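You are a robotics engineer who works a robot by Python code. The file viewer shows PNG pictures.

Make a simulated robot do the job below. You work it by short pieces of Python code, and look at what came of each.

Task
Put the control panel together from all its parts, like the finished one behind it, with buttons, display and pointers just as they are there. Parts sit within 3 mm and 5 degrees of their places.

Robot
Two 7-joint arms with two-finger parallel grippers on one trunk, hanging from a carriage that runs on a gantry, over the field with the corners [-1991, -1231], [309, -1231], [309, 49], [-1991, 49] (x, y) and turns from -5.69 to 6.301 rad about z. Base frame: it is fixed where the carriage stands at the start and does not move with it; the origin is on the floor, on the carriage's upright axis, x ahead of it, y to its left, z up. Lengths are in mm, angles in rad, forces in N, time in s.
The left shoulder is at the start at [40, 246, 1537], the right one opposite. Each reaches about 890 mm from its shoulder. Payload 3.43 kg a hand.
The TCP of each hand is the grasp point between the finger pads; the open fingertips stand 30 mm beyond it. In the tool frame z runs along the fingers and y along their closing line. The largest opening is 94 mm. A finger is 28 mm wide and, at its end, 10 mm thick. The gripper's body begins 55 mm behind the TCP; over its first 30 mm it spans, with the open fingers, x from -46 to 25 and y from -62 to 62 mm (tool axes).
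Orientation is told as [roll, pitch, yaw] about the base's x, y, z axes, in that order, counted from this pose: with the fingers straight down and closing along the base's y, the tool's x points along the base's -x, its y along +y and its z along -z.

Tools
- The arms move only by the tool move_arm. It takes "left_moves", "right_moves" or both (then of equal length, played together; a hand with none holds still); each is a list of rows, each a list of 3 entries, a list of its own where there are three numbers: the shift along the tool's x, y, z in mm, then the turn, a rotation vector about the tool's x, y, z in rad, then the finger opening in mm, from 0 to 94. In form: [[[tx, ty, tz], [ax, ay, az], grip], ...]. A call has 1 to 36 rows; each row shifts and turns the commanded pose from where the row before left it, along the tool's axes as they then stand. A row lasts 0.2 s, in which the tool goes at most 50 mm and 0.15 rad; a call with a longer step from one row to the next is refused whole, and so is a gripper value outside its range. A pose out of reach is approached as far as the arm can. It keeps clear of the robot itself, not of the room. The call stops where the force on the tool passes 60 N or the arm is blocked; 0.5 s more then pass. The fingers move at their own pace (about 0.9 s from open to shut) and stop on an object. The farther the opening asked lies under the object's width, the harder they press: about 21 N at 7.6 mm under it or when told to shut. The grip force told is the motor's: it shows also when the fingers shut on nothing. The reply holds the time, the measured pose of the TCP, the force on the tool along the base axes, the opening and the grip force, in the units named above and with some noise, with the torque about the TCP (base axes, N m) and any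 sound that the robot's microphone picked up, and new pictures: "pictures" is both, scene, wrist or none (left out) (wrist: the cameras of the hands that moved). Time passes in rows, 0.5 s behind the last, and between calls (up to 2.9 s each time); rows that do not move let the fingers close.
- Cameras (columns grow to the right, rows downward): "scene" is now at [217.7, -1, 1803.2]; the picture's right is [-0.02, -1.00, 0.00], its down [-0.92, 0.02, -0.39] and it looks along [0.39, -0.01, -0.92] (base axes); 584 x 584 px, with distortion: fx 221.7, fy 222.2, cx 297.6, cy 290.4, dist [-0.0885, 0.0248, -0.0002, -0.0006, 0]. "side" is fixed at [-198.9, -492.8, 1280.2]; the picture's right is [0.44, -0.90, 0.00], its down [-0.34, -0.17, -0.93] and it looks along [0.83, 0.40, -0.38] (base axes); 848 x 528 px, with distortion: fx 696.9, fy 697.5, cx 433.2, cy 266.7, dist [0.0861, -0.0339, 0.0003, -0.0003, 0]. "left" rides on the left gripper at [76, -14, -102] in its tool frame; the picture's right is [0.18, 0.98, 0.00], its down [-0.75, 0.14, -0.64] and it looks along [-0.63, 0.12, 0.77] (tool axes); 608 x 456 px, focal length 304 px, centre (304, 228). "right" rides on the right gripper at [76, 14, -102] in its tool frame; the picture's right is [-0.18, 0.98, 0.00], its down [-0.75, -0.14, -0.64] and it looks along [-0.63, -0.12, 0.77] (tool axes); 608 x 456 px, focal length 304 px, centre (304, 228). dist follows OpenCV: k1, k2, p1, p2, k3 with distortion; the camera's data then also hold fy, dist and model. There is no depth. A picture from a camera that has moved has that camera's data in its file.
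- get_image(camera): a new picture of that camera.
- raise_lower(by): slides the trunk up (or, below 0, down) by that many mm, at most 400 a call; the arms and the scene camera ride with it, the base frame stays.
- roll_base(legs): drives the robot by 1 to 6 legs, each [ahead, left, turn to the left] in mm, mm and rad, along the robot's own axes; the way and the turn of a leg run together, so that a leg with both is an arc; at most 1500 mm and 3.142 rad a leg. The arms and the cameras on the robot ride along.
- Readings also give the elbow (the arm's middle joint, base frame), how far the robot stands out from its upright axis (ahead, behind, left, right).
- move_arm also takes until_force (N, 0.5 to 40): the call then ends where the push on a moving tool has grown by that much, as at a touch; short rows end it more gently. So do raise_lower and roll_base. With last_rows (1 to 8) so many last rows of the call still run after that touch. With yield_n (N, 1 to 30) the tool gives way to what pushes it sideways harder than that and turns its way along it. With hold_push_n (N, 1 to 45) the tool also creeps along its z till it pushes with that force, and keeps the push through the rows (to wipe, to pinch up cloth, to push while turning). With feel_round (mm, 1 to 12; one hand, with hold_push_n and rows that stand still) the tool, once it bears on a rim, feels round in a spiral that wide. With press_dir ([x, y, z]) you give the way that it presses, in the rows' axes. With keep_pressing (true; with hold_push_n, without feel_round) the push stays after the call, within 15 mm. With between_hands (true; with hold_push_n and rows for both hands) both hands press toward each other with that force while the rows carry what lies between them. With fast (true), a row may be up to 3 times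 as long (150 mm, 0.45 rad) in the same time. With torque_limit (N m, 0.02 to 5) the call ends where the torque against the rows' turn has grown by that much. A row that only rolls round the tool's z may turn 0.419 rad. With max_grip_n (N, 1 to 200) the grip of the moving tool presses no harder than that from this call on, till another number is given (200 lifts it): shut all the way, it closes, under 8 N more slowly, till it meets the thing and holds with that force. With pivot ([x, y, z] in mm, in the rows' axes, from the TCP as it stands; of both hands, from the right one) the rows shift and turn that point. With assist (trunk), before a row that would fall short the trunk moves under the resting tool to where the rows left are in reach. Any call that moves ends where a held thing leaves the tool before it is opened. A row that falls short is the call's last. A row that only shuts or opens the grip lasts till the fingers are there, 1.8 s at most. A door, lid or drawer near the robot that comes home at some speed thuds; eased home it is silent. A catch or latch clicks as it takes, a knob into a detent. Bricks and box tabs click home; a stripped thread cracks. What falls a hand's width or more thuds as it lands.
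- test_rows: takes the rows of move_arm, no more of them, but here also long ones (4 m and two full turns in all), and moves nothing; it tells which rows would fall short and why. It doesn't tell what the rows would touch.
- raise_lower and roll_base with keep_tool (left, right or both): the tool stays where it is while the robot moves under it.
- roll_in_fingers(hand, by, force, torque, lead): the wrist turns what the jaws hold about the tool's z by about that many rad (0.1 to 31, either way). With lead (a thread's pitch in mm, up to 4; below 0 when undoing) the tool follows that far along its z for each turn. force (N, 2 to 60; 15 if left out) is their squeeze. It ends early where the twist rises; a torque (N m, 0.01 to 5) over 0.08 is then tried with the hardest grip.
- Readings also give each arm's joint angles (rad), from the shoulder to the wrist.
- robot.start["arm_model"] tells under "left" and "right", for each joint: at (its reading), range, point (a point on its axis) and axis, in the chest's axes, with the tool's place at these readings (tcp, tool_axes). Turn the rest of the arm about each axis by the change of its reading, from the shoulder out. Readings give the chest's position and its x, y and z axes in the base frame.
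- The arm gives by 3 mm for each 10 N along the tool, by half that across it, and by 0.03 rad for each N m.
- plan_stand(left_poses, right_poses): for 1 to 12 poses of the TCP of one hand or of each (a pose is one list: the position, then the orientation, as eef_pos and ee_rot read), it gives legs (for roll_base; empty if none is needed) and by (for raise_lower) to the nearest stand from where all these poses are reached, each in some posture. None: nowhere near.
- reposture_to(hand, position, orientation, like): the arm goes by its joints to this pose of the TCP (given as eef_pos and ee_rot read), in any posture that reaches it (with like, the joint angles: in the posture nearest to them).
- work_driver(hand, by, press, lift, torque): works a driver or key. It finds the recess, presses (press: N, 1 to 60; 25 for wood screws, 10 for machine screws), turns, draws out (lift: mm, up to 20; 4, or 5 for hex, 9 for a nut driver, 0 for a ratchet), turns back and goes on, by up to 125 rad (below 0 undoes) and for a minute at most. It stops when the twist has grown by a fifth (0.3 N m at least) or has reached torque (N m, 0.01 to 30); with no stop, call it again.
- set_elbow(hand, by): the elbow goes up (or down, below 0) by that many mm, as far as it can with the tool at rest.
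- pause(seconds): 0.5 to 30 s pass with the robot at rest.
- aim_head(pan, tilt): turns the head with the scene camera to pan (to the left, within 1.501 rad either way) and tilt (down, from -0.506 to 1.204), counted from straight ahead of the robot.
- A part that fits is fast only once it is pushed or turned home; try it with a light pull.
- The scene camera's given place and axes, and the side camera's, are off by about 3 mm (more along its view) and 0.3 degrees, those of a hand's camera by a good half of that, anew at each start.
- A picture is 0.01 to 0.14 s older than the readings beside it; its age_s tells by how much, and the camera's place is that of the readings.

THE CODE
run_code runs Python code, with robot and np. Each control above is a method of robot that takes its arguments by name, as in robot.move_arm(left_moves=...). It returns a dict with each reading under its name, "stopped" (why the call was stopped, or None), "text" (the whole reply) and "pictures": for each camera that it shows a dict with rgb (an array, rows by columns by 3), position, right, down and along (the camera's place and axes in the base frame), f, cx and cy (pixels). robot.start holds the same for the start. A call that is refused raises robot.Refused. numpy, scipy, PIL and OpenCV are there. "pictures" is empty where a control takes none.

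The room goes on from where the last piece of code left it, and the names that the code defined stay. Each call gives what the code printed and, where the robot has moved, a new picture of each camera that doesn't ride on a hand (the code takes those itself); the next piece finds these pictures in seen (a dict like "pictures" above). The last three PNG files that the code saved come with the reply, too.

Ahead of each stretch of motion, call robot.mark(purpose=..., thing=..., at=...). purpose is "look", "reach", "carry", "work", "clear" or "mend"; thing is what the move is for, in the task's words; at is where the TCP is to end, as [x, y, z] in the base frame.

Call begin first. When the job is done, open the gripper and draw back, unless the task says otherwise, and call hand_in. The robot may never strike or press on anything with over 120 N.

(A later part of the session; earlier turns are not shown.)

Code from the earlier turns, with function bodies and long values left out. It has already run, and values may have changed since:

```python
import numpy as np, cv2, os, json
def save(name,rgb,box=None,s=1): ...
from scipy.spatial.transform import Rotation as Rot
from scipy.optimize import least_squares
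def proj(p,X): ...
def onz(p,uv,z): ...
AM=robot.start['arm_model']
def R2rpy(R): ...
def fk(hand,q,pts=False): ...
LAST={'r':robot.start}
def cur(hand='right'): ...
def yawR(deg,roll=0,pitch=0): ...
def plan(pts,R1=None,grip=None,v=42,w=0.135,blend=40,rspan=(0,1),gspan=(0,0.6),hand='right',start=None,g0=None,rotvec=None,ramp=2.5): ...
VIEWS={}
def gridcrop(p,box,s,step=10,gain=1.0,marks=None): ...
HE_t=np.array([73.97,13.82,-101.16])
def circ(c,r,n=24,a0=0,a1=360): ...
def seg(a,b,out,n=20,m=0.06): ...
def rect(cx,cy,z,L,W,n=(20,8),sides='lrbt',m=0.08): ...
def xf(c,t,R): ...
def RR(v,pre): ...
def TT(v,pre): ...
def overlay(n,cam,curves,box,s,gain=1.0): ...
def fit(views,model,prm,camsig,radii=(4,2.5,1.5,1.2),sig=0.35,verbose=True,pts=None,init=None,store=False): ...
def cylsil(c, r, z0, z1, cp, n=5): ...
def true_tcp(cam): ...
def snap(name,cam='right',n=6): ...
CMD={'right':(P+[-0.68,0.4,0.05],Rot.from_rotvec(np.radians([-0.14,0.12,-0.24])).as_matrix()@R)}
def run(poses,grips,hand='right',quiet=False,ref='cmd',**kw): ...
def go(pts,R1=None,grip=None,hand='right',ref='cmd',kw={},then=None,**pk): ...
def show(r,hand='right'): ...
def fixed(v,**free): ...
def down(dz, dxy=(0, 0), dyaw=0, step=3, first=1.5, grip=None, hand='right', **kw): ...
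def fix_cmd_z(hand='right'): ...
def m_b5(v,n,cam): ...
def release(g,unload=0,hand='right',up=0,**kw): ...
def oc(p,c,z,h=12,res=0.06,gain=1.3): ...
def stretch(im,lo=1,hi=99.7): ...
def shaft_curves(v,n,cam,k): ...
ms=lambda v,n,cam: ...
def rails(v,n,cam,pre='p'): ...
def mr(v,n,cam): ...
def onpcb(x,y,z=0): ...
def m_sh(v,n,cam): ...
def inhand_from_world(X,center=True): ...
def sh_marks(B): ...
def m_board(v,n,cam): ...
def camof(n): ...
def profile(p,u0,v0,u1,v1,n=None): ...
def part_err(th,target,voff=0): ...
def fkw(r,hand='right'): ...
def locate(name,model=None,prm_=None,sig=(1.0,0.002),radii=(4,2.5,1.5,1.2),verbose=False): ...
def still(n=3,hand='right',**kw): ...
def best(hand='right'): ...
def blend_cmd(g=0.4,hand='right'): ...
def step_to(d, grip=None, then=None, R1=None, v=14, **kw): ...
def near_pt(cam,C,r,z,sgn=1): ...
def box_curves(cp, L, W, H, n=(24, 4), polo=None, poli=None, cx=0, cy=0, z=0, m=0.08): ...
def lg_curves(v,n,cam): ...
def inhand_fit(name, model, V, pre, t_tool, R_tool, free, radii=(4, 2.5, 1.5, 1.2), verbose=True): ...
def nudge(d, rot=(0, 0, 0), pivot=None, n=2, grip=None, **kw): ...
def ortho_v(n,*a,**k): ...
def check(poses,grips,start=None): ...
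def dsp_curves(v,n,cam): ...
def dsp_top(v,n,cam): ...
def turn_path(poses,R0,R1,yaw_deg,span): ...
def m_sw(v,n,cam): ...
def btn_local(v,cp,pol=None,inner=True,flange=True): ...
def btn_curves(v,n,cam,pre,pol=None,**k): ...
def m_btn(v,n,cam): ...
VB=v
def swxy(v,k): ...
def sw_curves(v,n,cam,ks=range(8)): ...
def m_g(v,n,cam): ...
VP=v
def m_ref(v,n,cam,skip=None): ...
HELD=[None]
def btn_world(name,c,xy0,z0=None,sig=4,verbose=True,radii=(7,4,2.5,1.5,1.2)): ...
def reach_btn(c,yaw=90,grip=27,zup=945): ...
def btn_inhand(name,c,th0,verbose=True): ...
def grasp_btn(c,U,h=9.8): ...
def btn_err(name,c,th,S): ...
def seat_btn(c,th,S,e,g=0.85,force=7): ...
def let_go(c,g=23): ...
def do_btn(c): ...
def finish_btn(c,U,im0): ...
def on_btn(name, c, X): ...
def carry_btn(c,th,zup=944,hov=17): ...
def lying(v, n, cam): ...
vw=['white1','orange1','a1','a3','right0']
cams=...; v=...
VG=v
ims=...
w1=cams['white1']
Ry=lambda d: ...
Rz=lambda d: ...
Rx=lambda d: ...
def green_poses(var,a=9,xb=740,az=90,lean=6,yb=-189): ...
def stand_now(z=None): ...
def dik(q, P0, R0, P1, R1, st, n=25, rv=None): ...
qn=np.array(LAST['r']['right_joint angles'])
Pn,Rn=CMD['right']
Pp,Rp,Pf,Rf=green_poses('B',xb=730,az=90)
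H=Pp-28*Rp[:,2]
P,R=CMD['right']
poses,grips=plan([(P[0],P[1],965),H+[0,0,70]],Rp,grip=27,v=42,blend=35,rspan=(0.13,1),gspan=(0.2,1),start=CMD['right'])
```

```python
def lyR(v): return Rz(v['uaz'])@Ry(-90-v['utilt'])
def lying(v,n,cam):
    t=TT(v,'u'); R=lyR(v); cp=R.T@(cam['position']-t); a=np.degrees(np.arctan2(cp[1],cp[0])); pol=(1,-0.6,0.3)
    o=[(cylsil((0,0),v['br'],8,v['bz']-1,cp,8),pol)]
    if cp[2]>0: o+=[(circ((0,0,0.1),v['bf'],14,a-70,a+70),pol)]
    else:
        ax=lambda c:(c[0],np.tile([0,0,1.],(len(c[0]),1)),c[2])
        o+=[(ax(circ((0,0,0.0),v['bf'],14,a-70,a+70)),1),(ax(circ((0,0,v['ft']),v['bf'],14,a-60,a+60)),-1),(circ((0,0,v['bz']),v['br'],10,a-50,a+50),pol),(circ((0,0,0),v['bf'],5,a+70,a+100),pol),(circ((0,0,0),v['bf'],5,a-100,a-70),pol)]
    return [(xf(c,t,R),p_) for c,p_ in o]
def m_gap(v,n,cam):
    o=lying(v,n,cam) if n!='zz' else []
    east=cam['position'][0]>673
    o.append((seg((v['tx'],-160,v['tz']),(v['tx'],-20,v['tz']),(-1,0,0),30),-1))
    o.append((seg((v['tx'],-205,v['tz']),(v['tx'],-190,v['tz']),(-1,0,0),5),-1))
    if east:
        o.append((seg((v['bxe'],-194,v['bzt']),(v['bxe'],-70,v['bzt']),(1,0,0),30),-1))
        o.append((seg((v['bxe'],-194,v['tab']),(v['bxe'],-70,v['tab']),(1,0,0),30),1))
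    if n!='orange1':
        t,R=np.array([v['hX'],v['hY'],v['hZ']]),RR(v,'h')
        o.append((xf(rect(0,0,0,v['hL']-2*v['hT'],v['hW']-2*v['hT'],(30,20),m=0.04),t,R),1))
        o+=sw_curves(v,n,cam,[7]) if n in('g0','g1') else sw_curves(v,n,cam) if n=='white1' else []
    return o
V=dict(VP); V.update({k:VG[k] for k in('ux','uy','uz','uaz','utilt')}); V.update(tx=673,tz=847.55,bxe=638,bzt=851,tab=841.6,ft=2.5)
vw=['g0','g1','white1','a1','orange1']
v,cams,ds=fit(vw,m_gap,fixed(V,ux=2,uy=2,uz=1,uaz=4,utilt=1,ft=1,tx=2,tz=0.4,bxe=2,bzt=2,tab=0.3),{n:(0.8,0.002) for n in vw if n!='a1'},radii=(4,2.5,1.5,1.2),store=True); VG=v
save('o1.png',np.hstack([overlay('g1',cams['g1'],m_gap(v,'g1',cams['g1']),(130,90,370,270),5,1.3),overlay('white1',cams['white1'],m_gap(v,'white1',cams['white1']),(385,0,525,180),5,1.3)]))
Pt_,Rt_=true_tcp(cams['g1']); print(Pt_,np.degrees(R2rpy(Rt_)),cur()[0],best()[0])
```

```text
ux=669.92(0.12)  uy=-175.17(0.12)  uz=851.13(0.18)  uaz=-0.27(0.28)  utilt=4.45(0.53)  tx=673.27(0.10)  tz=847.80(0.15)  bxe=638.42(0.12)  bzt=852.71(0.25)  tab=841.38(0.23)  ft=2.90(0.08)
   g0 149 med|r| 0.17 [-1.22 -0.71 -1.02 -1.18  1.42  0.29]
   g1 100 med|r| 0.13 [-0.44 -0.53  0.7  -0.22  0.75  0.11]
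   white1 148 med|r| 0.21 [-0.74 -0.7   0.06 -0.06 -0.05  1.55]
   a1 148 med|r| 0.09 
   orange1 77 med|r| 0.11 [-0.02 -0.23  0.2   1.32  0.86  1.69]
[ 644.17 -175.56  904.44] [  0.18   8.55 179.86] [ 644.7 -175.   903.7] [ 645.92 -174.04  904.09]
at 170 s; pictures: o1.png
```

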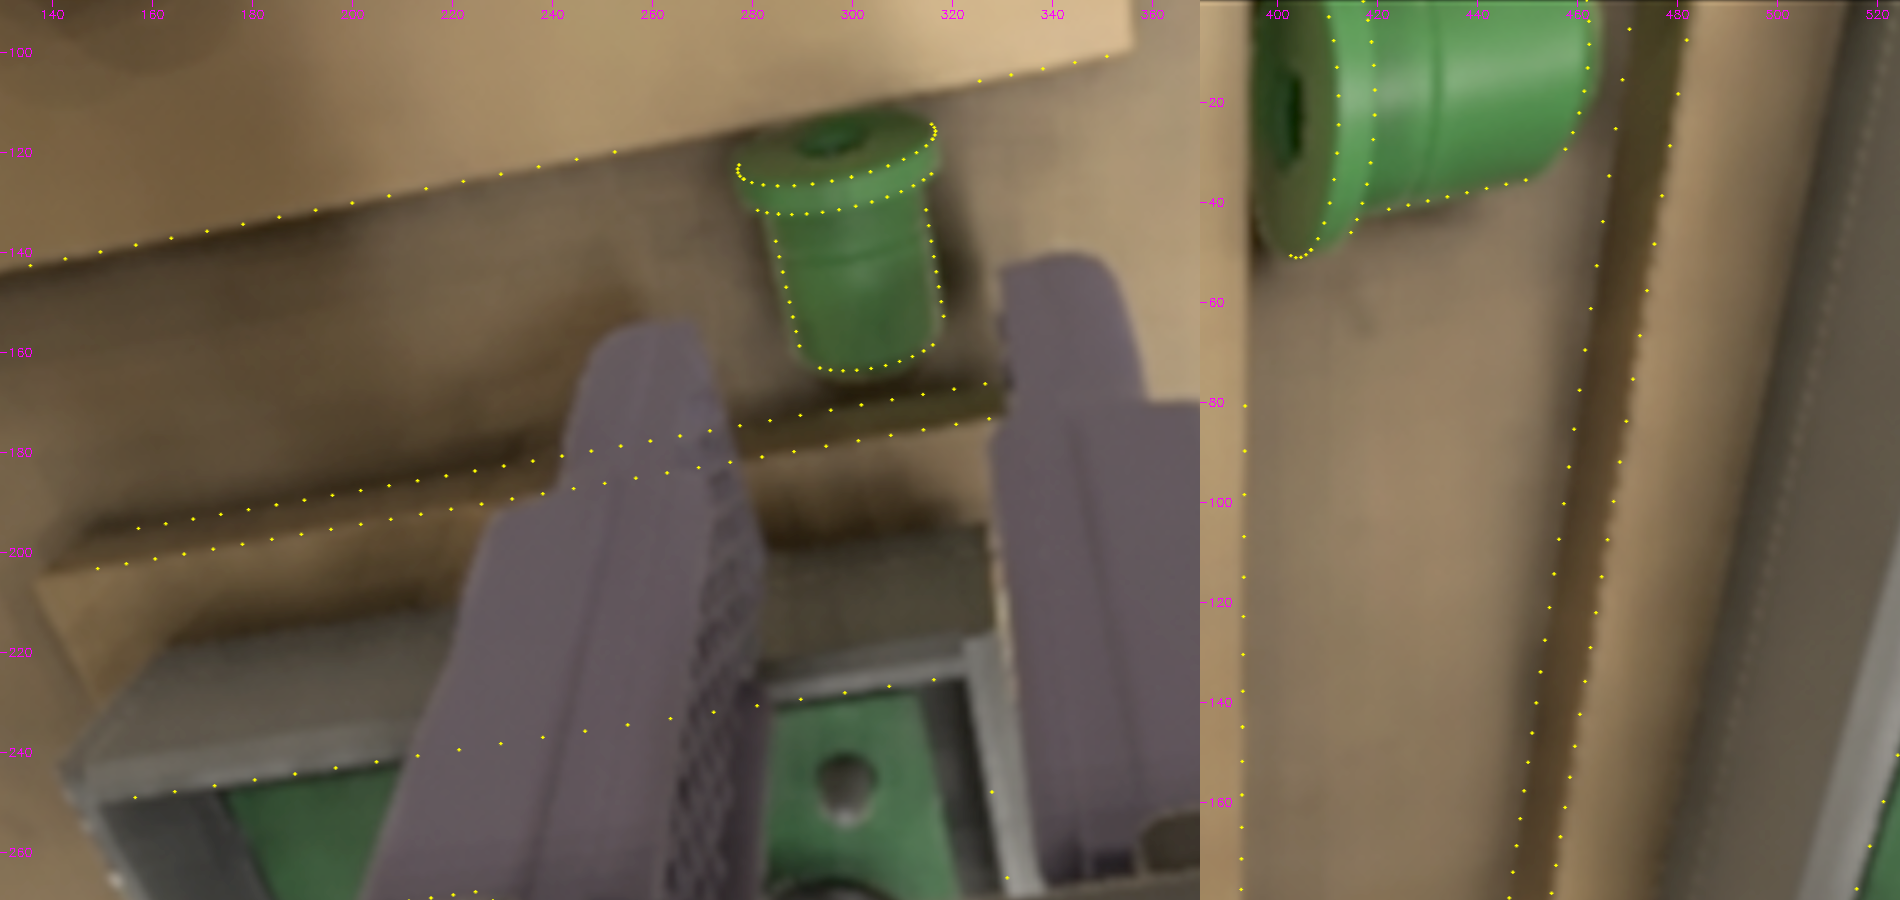

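```python
snap('g2'); snap('g2s','side'); snap('g2c','scene')
save('a.png',VIEWS['g2']['rgb'],s=2)
save('b.png',VIEWS['g2s']['rgb'],s=2)
save('c.png',VIEWS['g2c']['rgb'],s=2)
print(VG); print(VB)
```

```text
{'px': np.float64(433.7251691968667), 'py': np.float64(-131.89022290819335), 'pz': np.float64(867.901718033348), 'pa': np.float64(0.04074934184291872), 'pL': np.float64(360.4262659054705), 'pW': np.float64(84.01653123652999), 'pT': np.float64(2.8980725261371965), 'hx': np.float64(170.79538802504317), 'hy1': np.float64(30.648772113038184), 'hy2': np.float64(-13.420578699443451), 'hy3': np.float64(-31.671558297162356), 'hr': np.float64(3.2431453672713144), 'e1': np.float64(-135.3526073852235), 'e2': np.float64(-60.26438090642088), 'ey': np.float64(0.19591774897199585), 'eh': np.float64(10.60508603281108), 'er': np.float64(10.035538262254446), 's0': np.float64(-12.197882989263995), 'sp': np.float64(32.08434832564841), 'sy': np.float64(-25.874066466072524), 's6': np.float64(122.09518801365579), 's7': np.float64(156.12722825479133), 'sy2': np.float64(20.07505785618986), 'sh': np.float64(2.637088778210621), 'sw': np.float64(11.989609332080715), 'hX': np.float64(433.7253305762715), 'hY': np.float64(-132.33752222875), 'hZ': np.float64(880.3955891302408), 'ha': np.float64(-0.060587163265968046), 'hL': np.float64(382.8832190160819), 'hW': np.float64(103.3337660015779), 'hT': np.float64(3.1019224163676813), 'st_x': np.float64(0.04398806900480967), 'st_y': np.float64(35.28980016501764), 'stz': np.float64(-16.043943131461504), 'str': np.float64(5.803583894902979), 'hox': 0, 'hoy': 0, 'bx': np.float64(-17.214073891281636), 'by': np.float64(18.329097217922925), 'bh': np.float64(24.03592673399714), 'bL': np.float64(29.345741654732304), 'bW': np.float64(18.759002335898614), 'g1': np.float64(3.6233394760372963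), 'g2': np.float64(131.860892516821), 'gy': np.float64(-6.024589012125544), 'gr': np.float64(1.715654128896646), 'gh': 12, 'tr': np.float64(2.6156040173412527), 'eri': np.float64(5.1269725397097865), 'hB': np.float64(-30.462994655712535), 'st_y2': np.float64(32.62739162420914), 'prx': 0, 'pry': 0, 'dx': np.float64(55.071347524804914), 'dy': np.float64(19.16732365180334), 'dL': np.float64(74.56921096306976), 'dW': np.float64(30.278205742307406), 'rL': np.float64(60.140414107971154), 'rW': np.float64(19.935752367895024), 'rt': np.float64(2.943198136858432), 'rh': np.float64(3.795962562585981), 'lL': np.float64(173.3357023730975), 'lW': np.float64(11.40423331444062), 'lh': np.float64(64.54499157266407), 'lhr': 2.5, 'lp': np.float64(32.27020019401422), 'lpr': np.float64(2.0264003874337395), 'bf': np.float64(10.489685530198358), 'br': np.float64(8.211430066314676), 'bz': np.float64(21.076948229767403), 'bt': np.float64(5.246622603022408), 'lx': np.float64(502.0465909552982), 'ly': np.float64(-137.5306609692598), 'lz': np.float64(875.9277865916574), 'la': np.float64(-0.020144074186485034), 'ux': np.float64(669.9204847733913), 'uy': np.float64(-175.17248072349898), 'uz': np.float64(851.1321910939881), 'uaz': np.float64(-0.2727657222020308), 'utilt': np.float64(4.450979513274441), 'tx': np.float64(673.2688278082409), 'tz': np.float64(847.7955579263337), 'bxe': np.float64(638.4198189663955), 'bzt': np.float64(852.7086856207541), 'tab': np.float64(841.3780036305363), 'ft': np.float64(2.9006899507492356)}
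{'bf': np.float64(10.489685530198358), 'br': np.float64(8.211430066314676), 'bz': np.float64(21.076948229767403), 'bh': np.float64(24.03592673399714), 'bt': np.float64(5.246622603022408), 'z0': np.float64(847.5484893702321), 'orangex': np.float64(815.3726579298592), 'orangey': np.float64(-175.01574335147683), 'bluex': np.float64(870.4648750093708), 'bluey': np.float64(-178.32356420251787), 'redx': np.float64(913.3018925830645), 'redy': np.float64(-173.68144034565697), 'greyx': np.float64(969.5520755205487), 'greyy': np.float64(-173.17366100156173), 'blackx': np.float64(1014.2120916759326), 'blacky': np.float64(-177.75912920790515), 'yellowx': np.float64(1053.2837817497912), 'yellowy': np.float64(-173.46776773112953), 'whitex': np.float64(723.6002377940692), 'whitey': np.float64(-124.25573660636637)}
at 170 s; pictures: a.png, b.png, c.png
```

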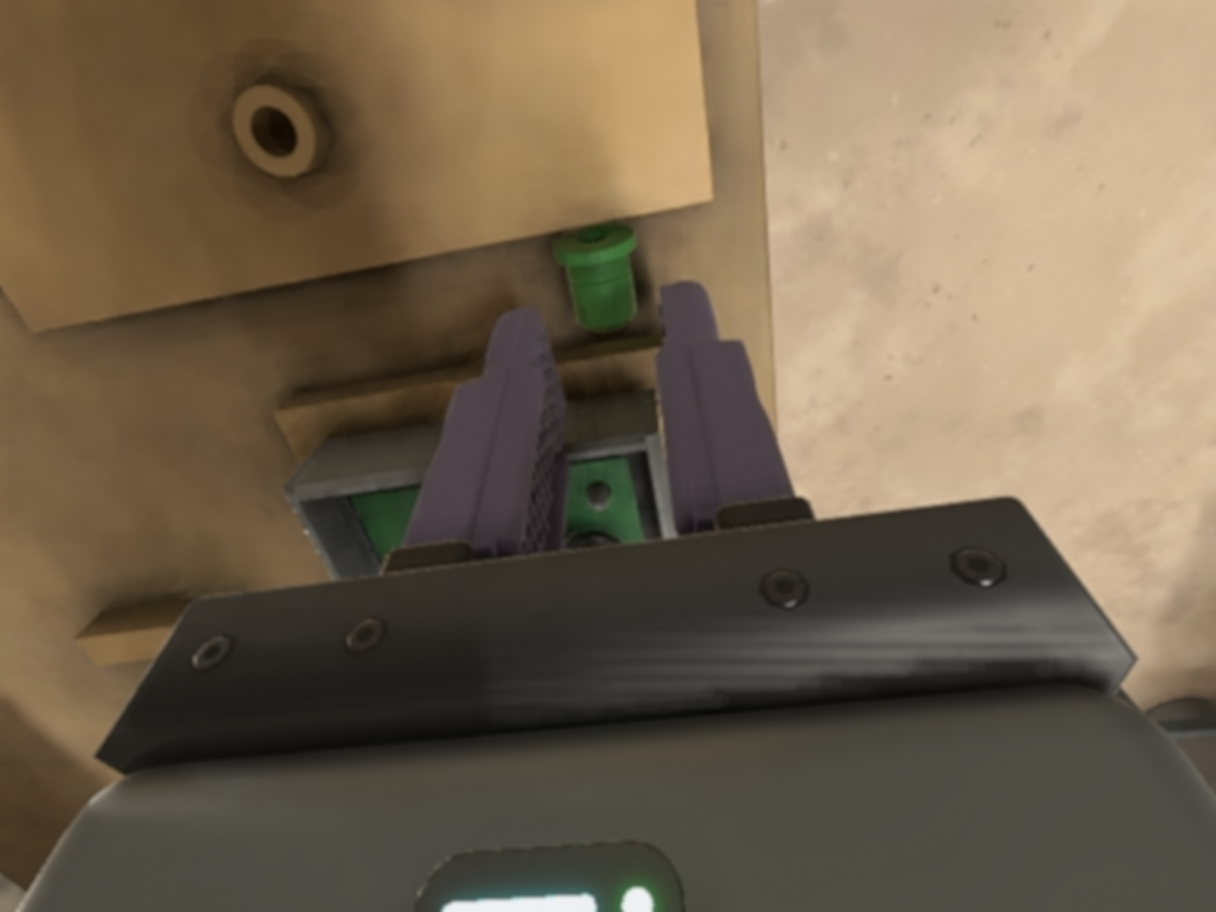

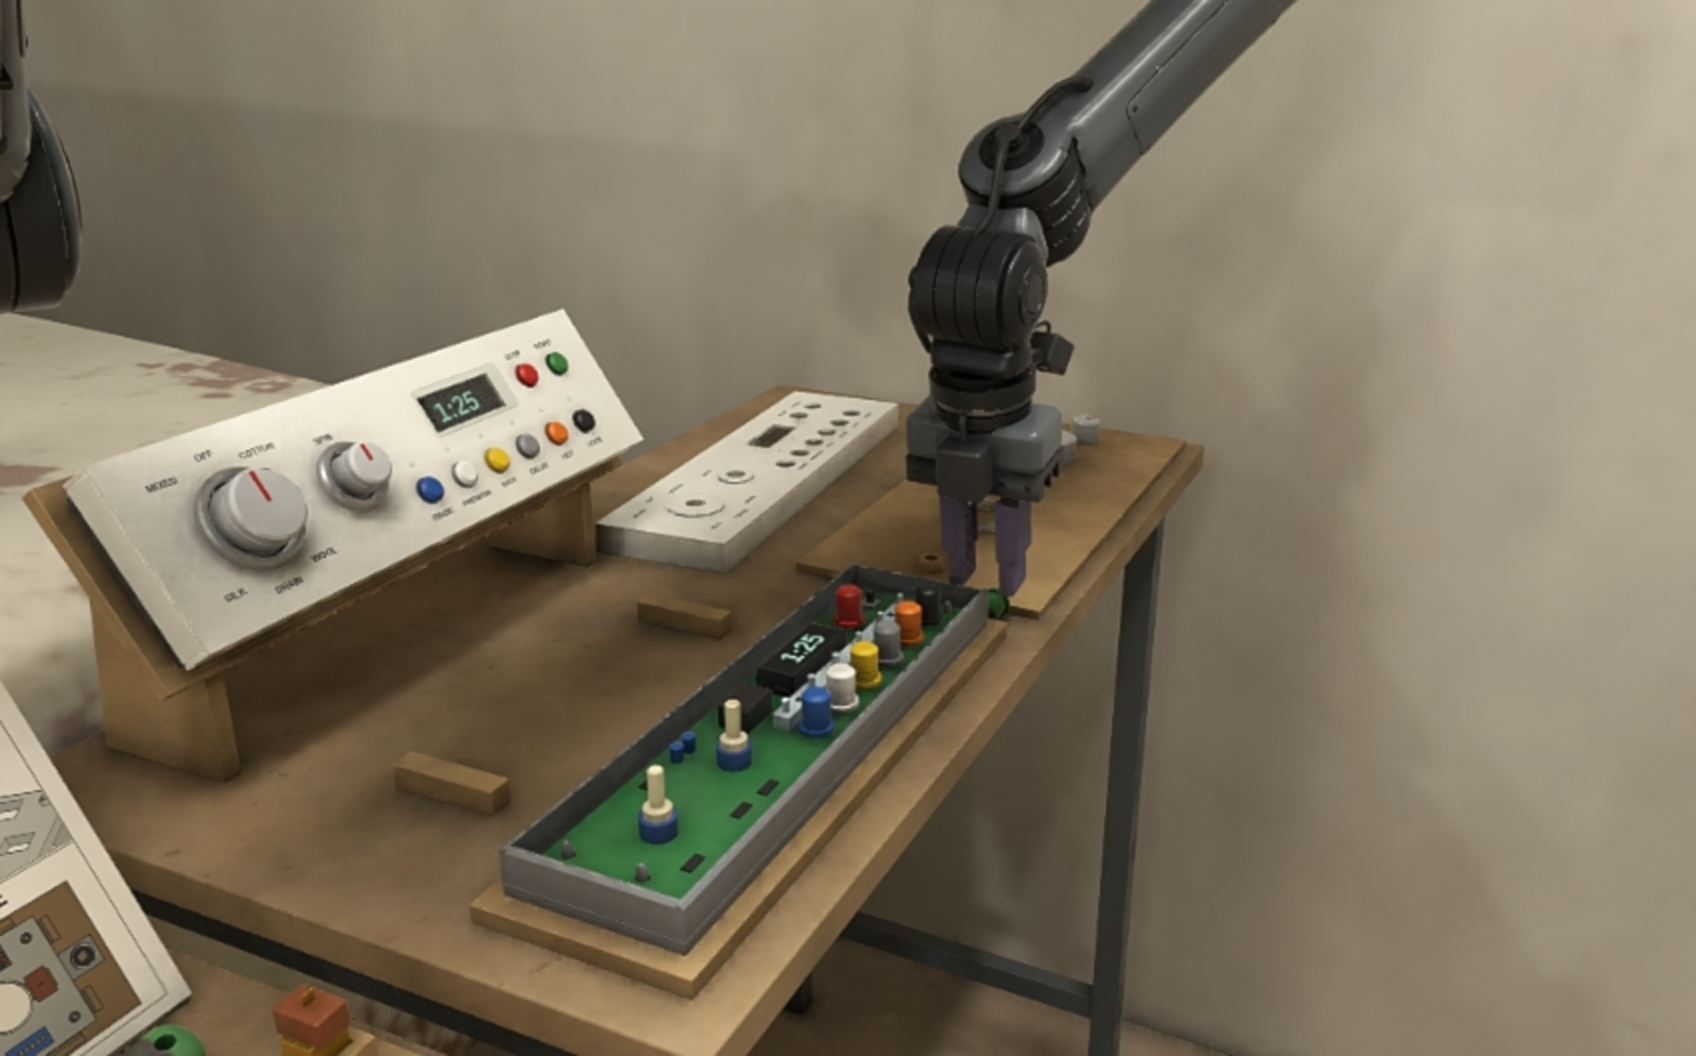

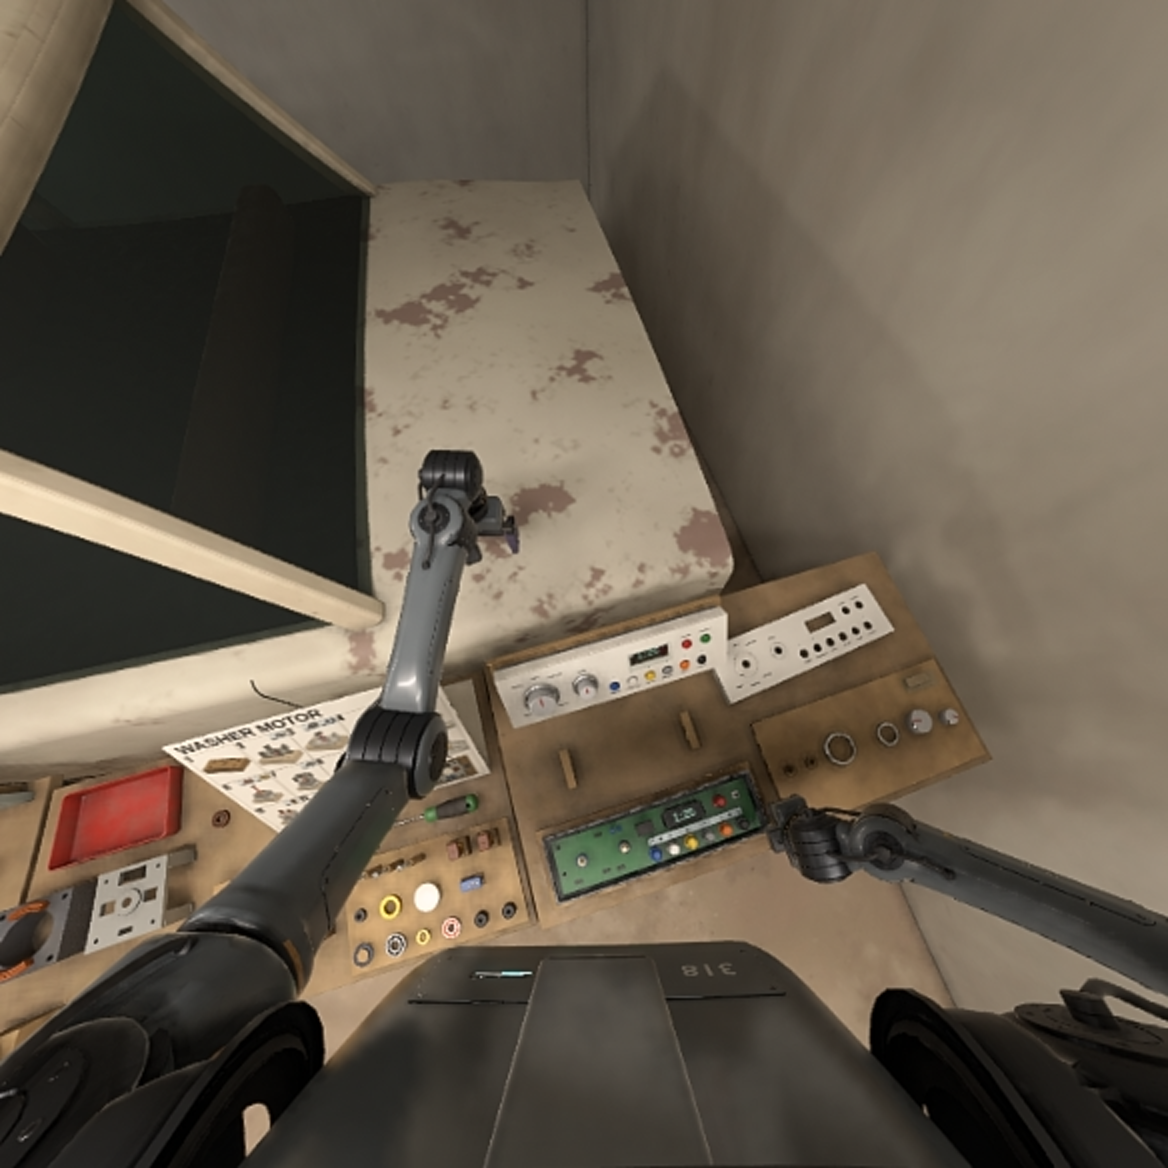

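```python
ims=[]
for n in [k for k in VIEWS if k.endswith('4s')][:4]:
    c=n[:-2]
    if c+'4' in VIEWS and VIEWS[c+'4'].get('tcp') is not None:
        P,R=VIEWS[c+'4']['tcp']; q=proj(camof(n),P+15*R[:,2]); ims.append(gridcrop(VIEWS[n],(int(q[0])-30,int(q[1])-40,int(q[0])+30,int(q[1])+30),7,gain=1.5))
save('a.png',np.hstack(ims))
save('b.png',gridcrop(VIEWS['g2'],(220,90,400,290),6,gain=1.6))
```

```text
at 170 s; pictures: a.png, b.png
```

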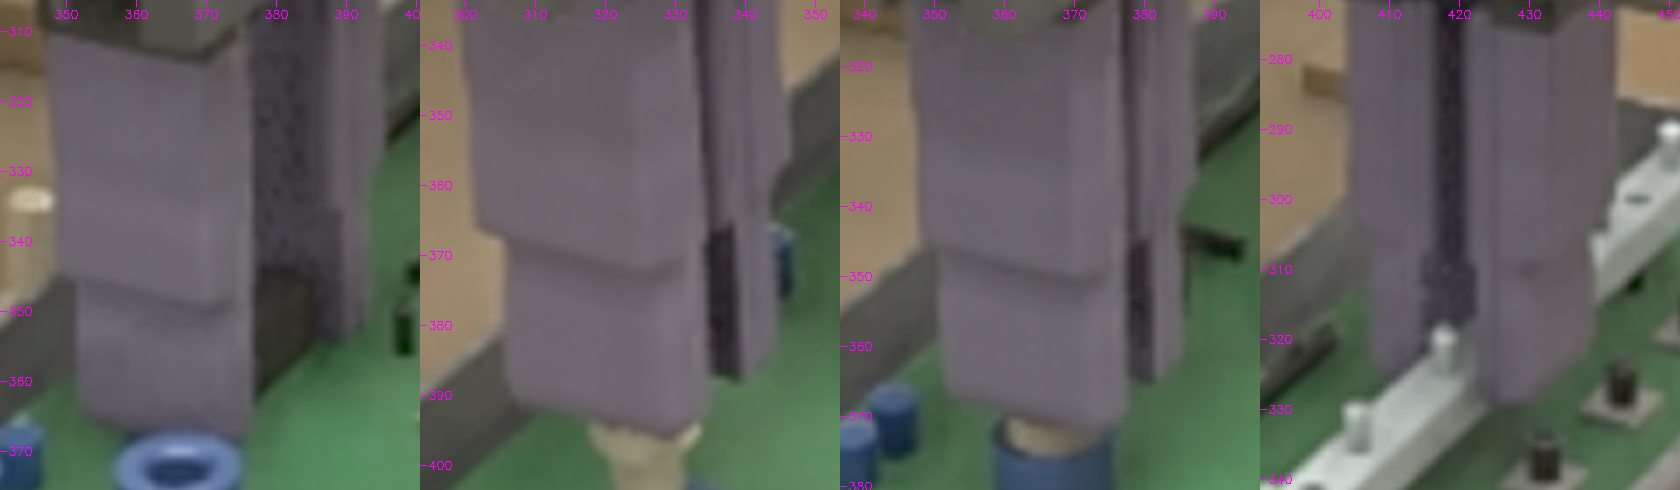

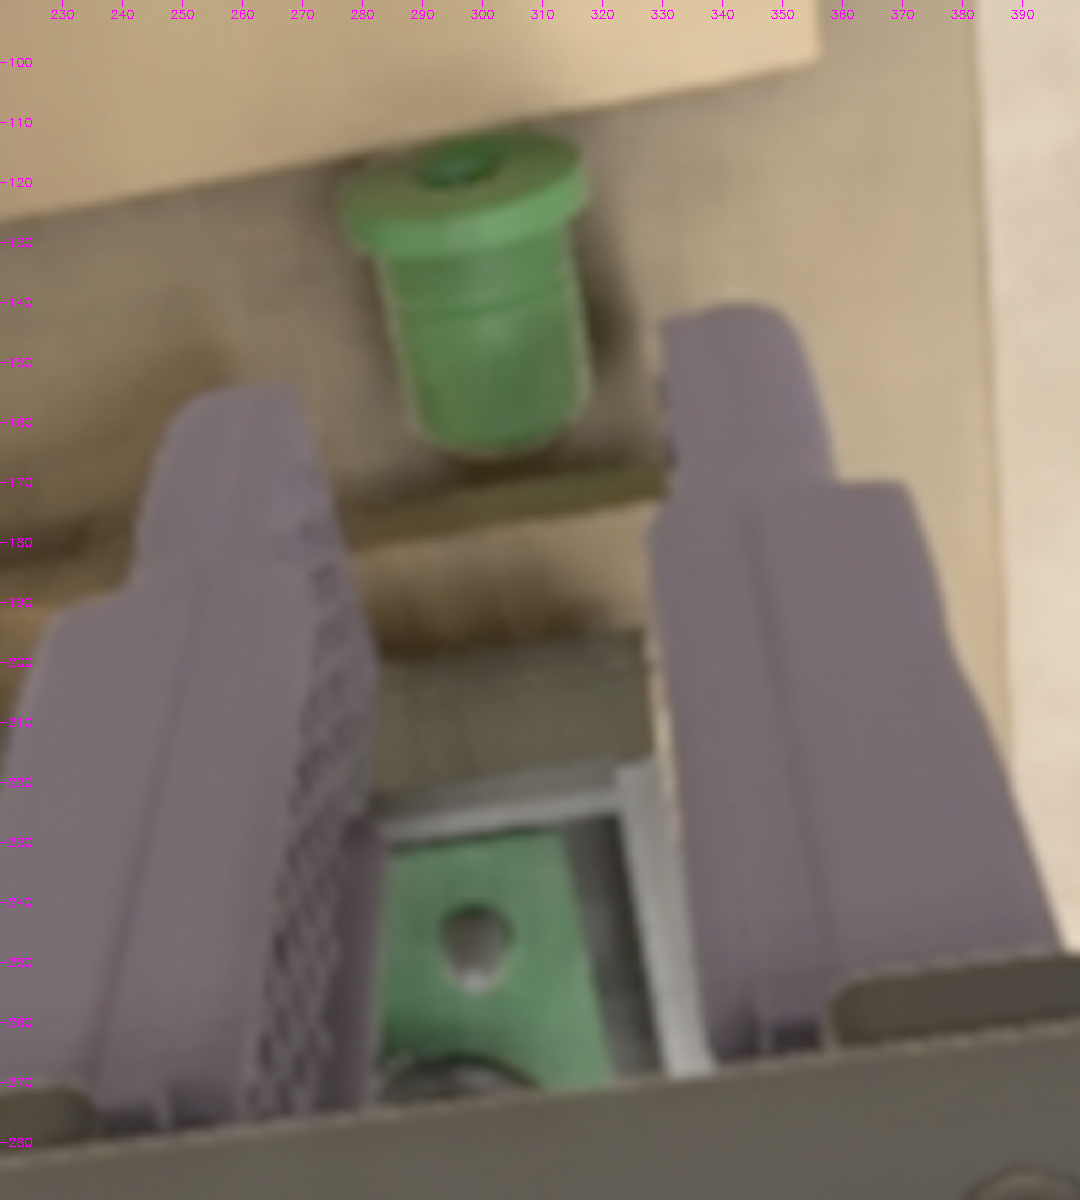

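```python
a=6; Rp=Ry(-a)@yawR(180); d=Rp[:,2]; e=Rp[:,0]; print(d,e)
corner=np.array([671.3,VG['uy'],845.8]); Pp=corner-14*e-30*d; print(Pp, corner-28*e)
B=np.array([VG['ux'],VG['uy'],VG['uz']]); thb=Rp.T@(B-Pp); print(thb)
Rf=Rz(-90)@Ry(86)@Rp; print(Rf)
Bf=np.array([730,-189,847.55+2.0]); Pf=Bf-Rf@thb; print(Pf)
print(LAST['r']['right_elbow'] if 'right_elbow' in LAST['r'] else LAST['r'].keys())
poses,grips=plan([Pp+[0,0,90],Pf+[0,0,105],Pf+[0,0,15]],Rf,0,start=(Pp,Rp),rspan=(0.12,0.78),blend=40,v=46,ramp=3)
check([(Pp,Rp)]+poses,[0]+grips)
for P,R in poses: print(P.round(0),(P+R@HE_t).round(0),(P-200*R[:,2]).round(0))
```

```text
[ 0.1   0.   -0.99] [ 0.99 -0.    0.1 ]
[ 654.24 -175.17  874.17] [ 643.45 -175.17  842.87]
[13.19 -0.   24.55]
[[-0.   -1.   -0.  ]
 [-0.17 -0.    0.98]
 [-0.98  0.   -0.17]]
[ 730.   -210.89  866.8 ]
[843.6, -325.5, 1319.0]
27 every row is in reach
[ 654. -175.  877.] [ 717. -189.  985.] [ 633. -175. 1075.]
[ 654. -175.  882.] [ 717. -189.  991.] [ 633. -175. 1081.]
[ 654. -175.  891.] [ 717. -189.  999.] [ 633. -175. 1090.]
[ 654. -175.  901.] [ 717. -189. 1009.] [ 633. -175. 1100.]
[ 654. -175.  911.] [ 723. -201. 1014.] [ 646. -187. 1111.]
[ 654. -175.  921.] [ 728. -214. 1016.] [ 660. -202. 1119.]
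[ 655. -175.  931.] [ 731. -227. 1017.] [ 672. -218. 1126.]
[ 656. -176.  941.] [ 734. -240. 1017.] [ 684. -235. 1130.]
[ 660. -178.  950.] [ 738. -253. 1015.] [ 696. -253. 1132.]
[ 666. -181.  958.] [ 741. -267. 1010.] [ 708. -272. 1130.]
[ 673. -184.  963.] [ 745. -280. 1004.] [ 720. -292. 1125.]
[ 682. -188.  966.] [ 748. -292.  994.] [ 731. -312. 1116.]
[ 691. -192.  968.] [ 750. -303.  983.] [ 740. -331. 1104.]
[ 700. -197.  968.] [ 751. -312.  971.] [ 747. -348. 1090.]
[ 709. -201.  967.] [ 750. -320.  958.] [ 752. -365. 1073.]
[ 717. -205.  964.] [ 748. -325.  943.] [ 754. -379. 1054.]
[ 724. -208.  957.] [ 743. -328.  925.] [ 753. -391. 1032.]
[ 728. -210.  949.] [ 734. -329.  906.] [ 747. -400. 1007.]
[ 730. -211.  939.] [ 723. -326.  888.] [ 737. -406.  982.]
[ 730. -211.  929.] [ 716. -323.  873.] [ 730. -408.  963.]
[ 730. -211.  919.] [ 716. -323.  863.] [ 730. -408.  954.]
[ 730. -211.  909.] [ 716. -323.  854.] [ 730. -408.  944.]
[ 730. -211.  899.] [ 716. -323.  844.] [ 730. -408.  934.]
[ 730. -211.  890.] [ 716. -323.  835.] [ 730. -408.  925.]
[ 730. -211.  884.] [ 716. -323.  829.] [ 730. -408.  919.]
[ 730. -211.  882.] [ 716. -323.  827.] [ 730. -408.  917.]
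at 170 s; pictures: scene, side
```

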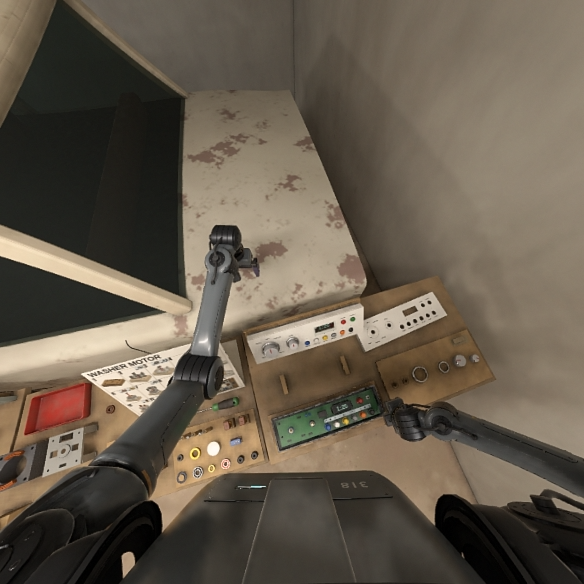

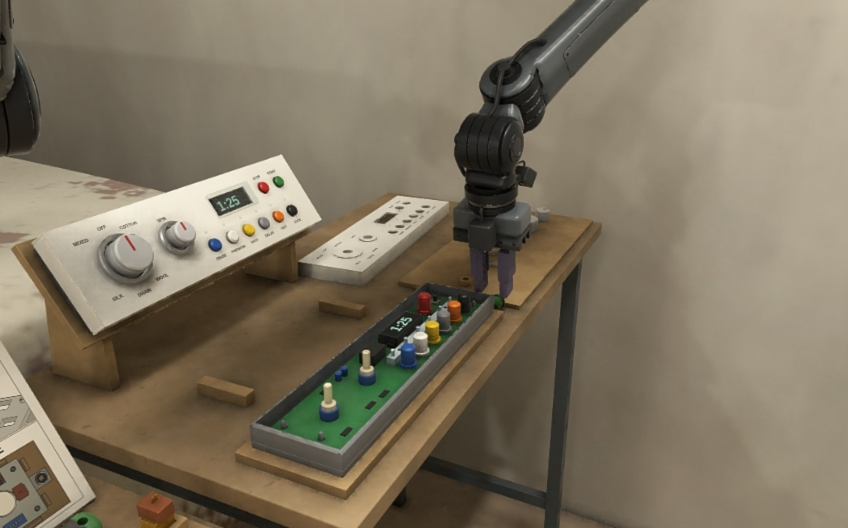

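```python
Pv=np.array([644.17,-175.56,904.44]); Rv=yawR(179.86,0.18,8.55)
print(Rv[:,2],CMD['right'][1][:,2])
Pc,Rc=CMD['right']; dP=Pp+[0,0,0.4]-Pv; R1=Rp@Rv.T@Rc
robot.mark(purpose='reach',thing='green button',at=Pp.round(1).tolist())
r=go([Pc+[dP[0],dP[1],0.45*dP[2]],Pc+dP],R1,27,v=7,blend=6,rspan=(0,0.5),kw=dict(until_force=6))
snap('g3'); snap('g3s','side')
v,cams,ds=fit(['g3'],m_gap,fixed(VG),{'g3':(1.0,0.002)},store=True)
Pt,Rt=true_tcp(camof('g3')); print(Pt,np.degrees(R2rpy(Rt)),'corner',Pt+30*Rt[:,2]+14*Rt[:,0],best()[0])
save('a.png',np.hstack([gridcrop(VIEWS['g3'],(230,100,380,250),5,gain=1.5),overlay('g3',camof('g3'),m_gap(VG,'g3',camof('g3')),(230,100,380,250),5,1.5)]))
```

```text
[ 0.15 -0.   -0.99] [ 0.16 -0.   -0.99]
t 172.3 P [ 655.8 -174.1  873.4] rpy [  0.     6.47 179.91] F [0.8, -0.9, 0.1] M [-0.01, -0.04, -0.02] open 26.8 grip 0.3 stop None
   rows 7 to target [1.2  0.81 0.28] [-0.19 -0.02 -0.25] to cmd [1.2  0.81 0.28] [-0.19 -0.02 -0.25] q [-0.195, 1.176, -1.058, 2.037, -0.386, -0.934, -0.176] chest z 1469.1

   g3 73 med|r| 0.15 [-1.1  -1.9   0.82 -0.34  1.15  1.34]
[ 654.55 -176.12  874.29] [  0.02   6.41 179.99] corner [ 671.82 -176.13  846.04] [ 656.62 -173.42  873.55]
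at 172 s; pictures: scene, side, a.png
```

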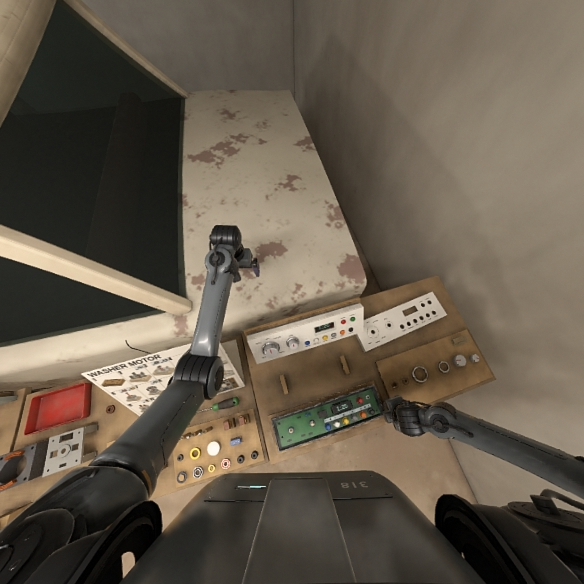

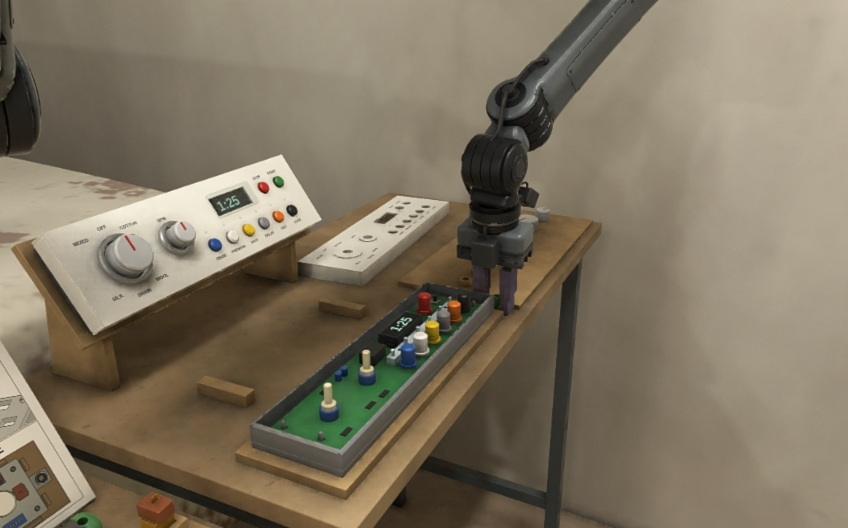

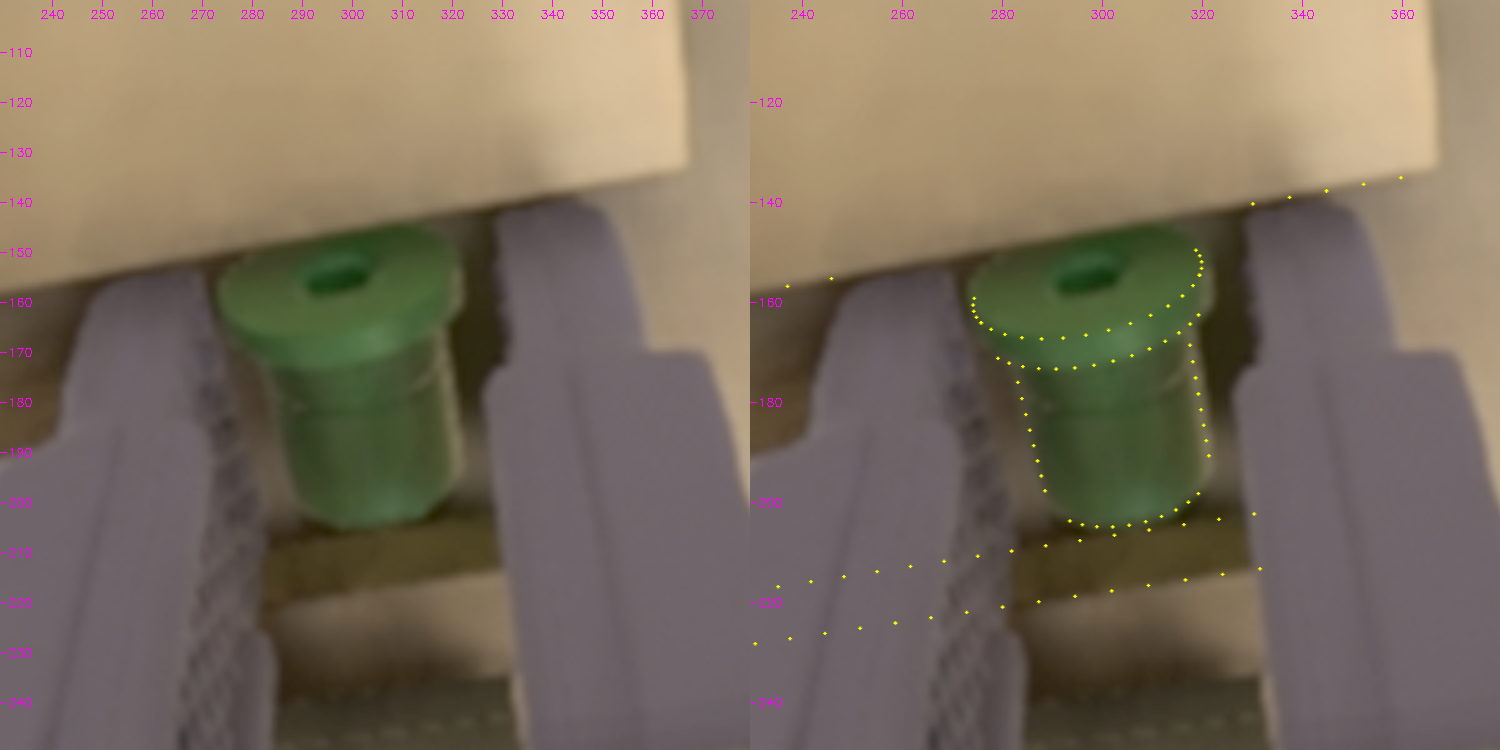

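```python
r=run([CMD['right']],[0]); HELD[0]='green'
snap('g4')
save('a.png',gridcrop(VIEWS['g4'],(230,100,380,250),6,gain=1.5))
```

```text
t 173.1 P [ 655.8 -174.1  873.4] rpy [ -0.06   6.47 179.91] F [-0.7, -0.5, 0.7] M [0.0, 0.03, 0.04] open 20.1 grip 21.1 stop None
   rows 1 to target [1.2  0.81 0.28] [-0.13 -0.02 -0.24] to cmd [1.2  0.81 0.28] [-0.13 -0.02 -0.24] q [-0.195, 1.175, -1.058, 2.037, -0.386, -0.935, -0.178] chest z 1469.1
at 173 s; pictures: scene, side, a.png
```

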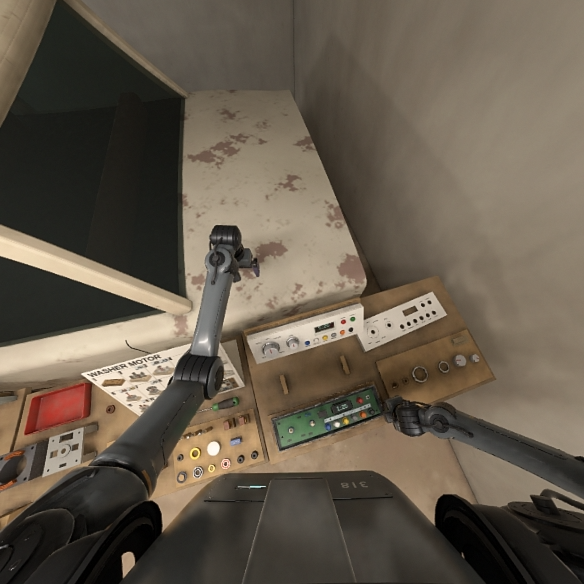

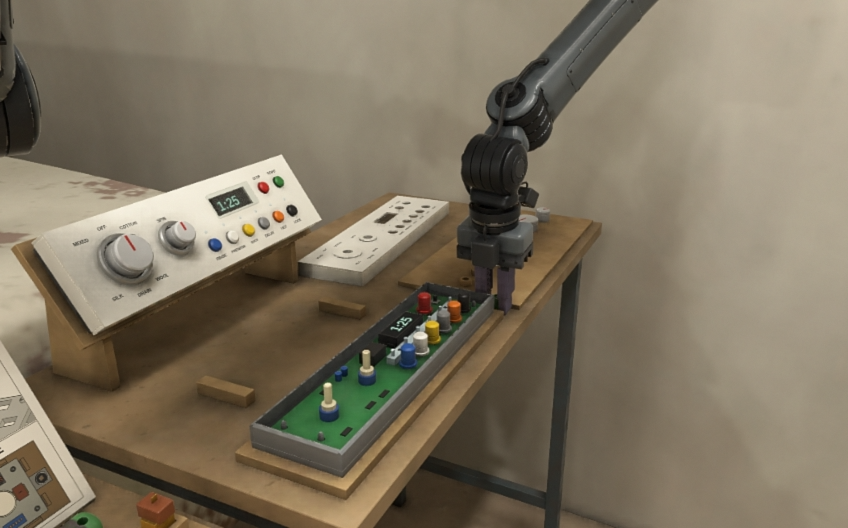

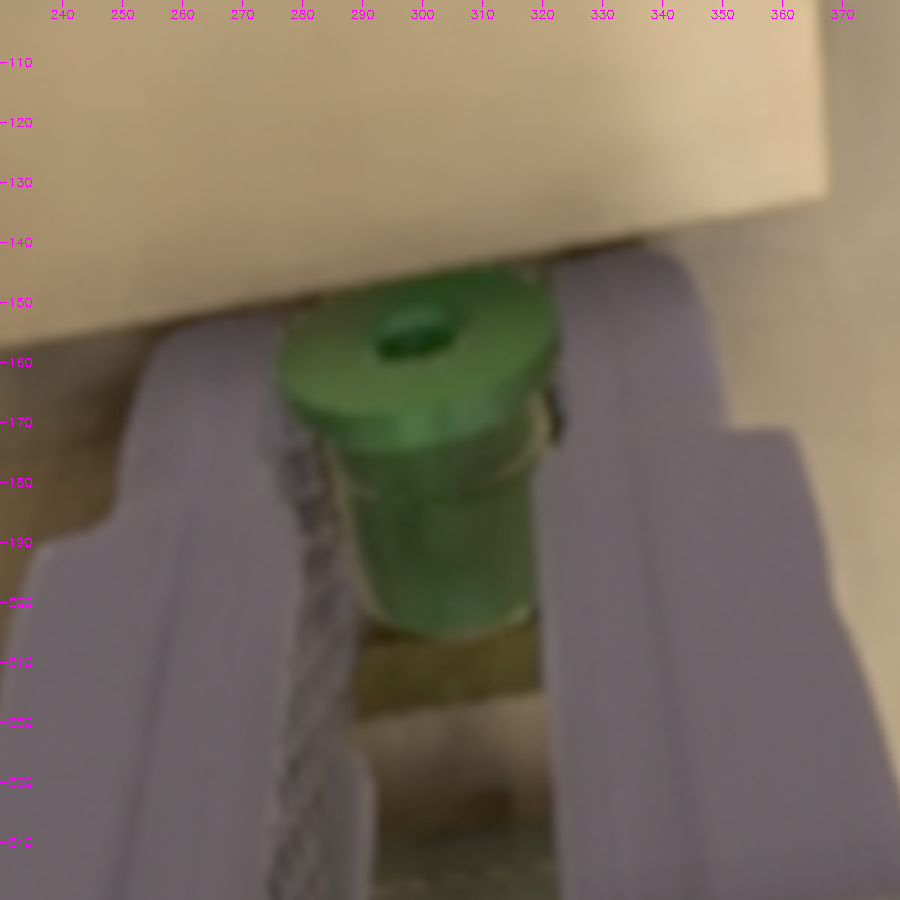

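```python
VIEWS['g4']['d']=VIEWS['g3']['d'].copy()
def m_ly(v,n,cam):
    t=TT(v,'u'); R=lyR(v); cp=R.T@(cam['position']-t); a=np.degrees(np.arctan2(cp[1],cp[0])); pol=(1,-0.6,0.3)
    ax=lambda c:(c[0],np.tile([0,0,1.],(len(c[0]),1)),c[2])
    o=[(ax(circ((0,0,0.0),v['bf'],14,a-70,a+70)),None),(ax(circ((0,0,v['ft']),v['bf'],14,a-50,a+50)),-1),(circ((0,0,v['bz']),v['br'],10,a-50,a+50),None),(circ((0,0,0),v['hole'],12),1)]
    return [(xf(c,t,R),p_) for c,p_ in o]
V3=dict(VG,hole=3.3)
v3,_,_=fit(['g3'],m_ly,fixed(V3,hole=1,ux=1,uy=1,uz=0.3,utilt=2),{})
v4,_,_=fit(['g4'],m_ly,fixed(v3,ux=1.5,uy=1.5,uz=1.5,utilt=8,uaz=5),{})
save('a.png',np.hstack([overlay(n,camof(n),m_ly(v,n,camof(n)),(260,125,345,225),8,1.5) for n,v in(('g3',v3),('g4',v4))]))
```

```text
ux=669.91(0.14)  uy=-175.36(0.11)  uz=851.12(0.28)  utilt=4.39(0.53)  hole=2.79(0.13)
   g3 41 med|r| 0.19 
ux=669.79(0.36)  uy=-176.12(0.17)  uz=852.38(0.85)  uaz=0.29(1.02)  utilt=5.08(0.63)
   g4 33 med|r| 0.16
at 173 s; pictures: a.png
```

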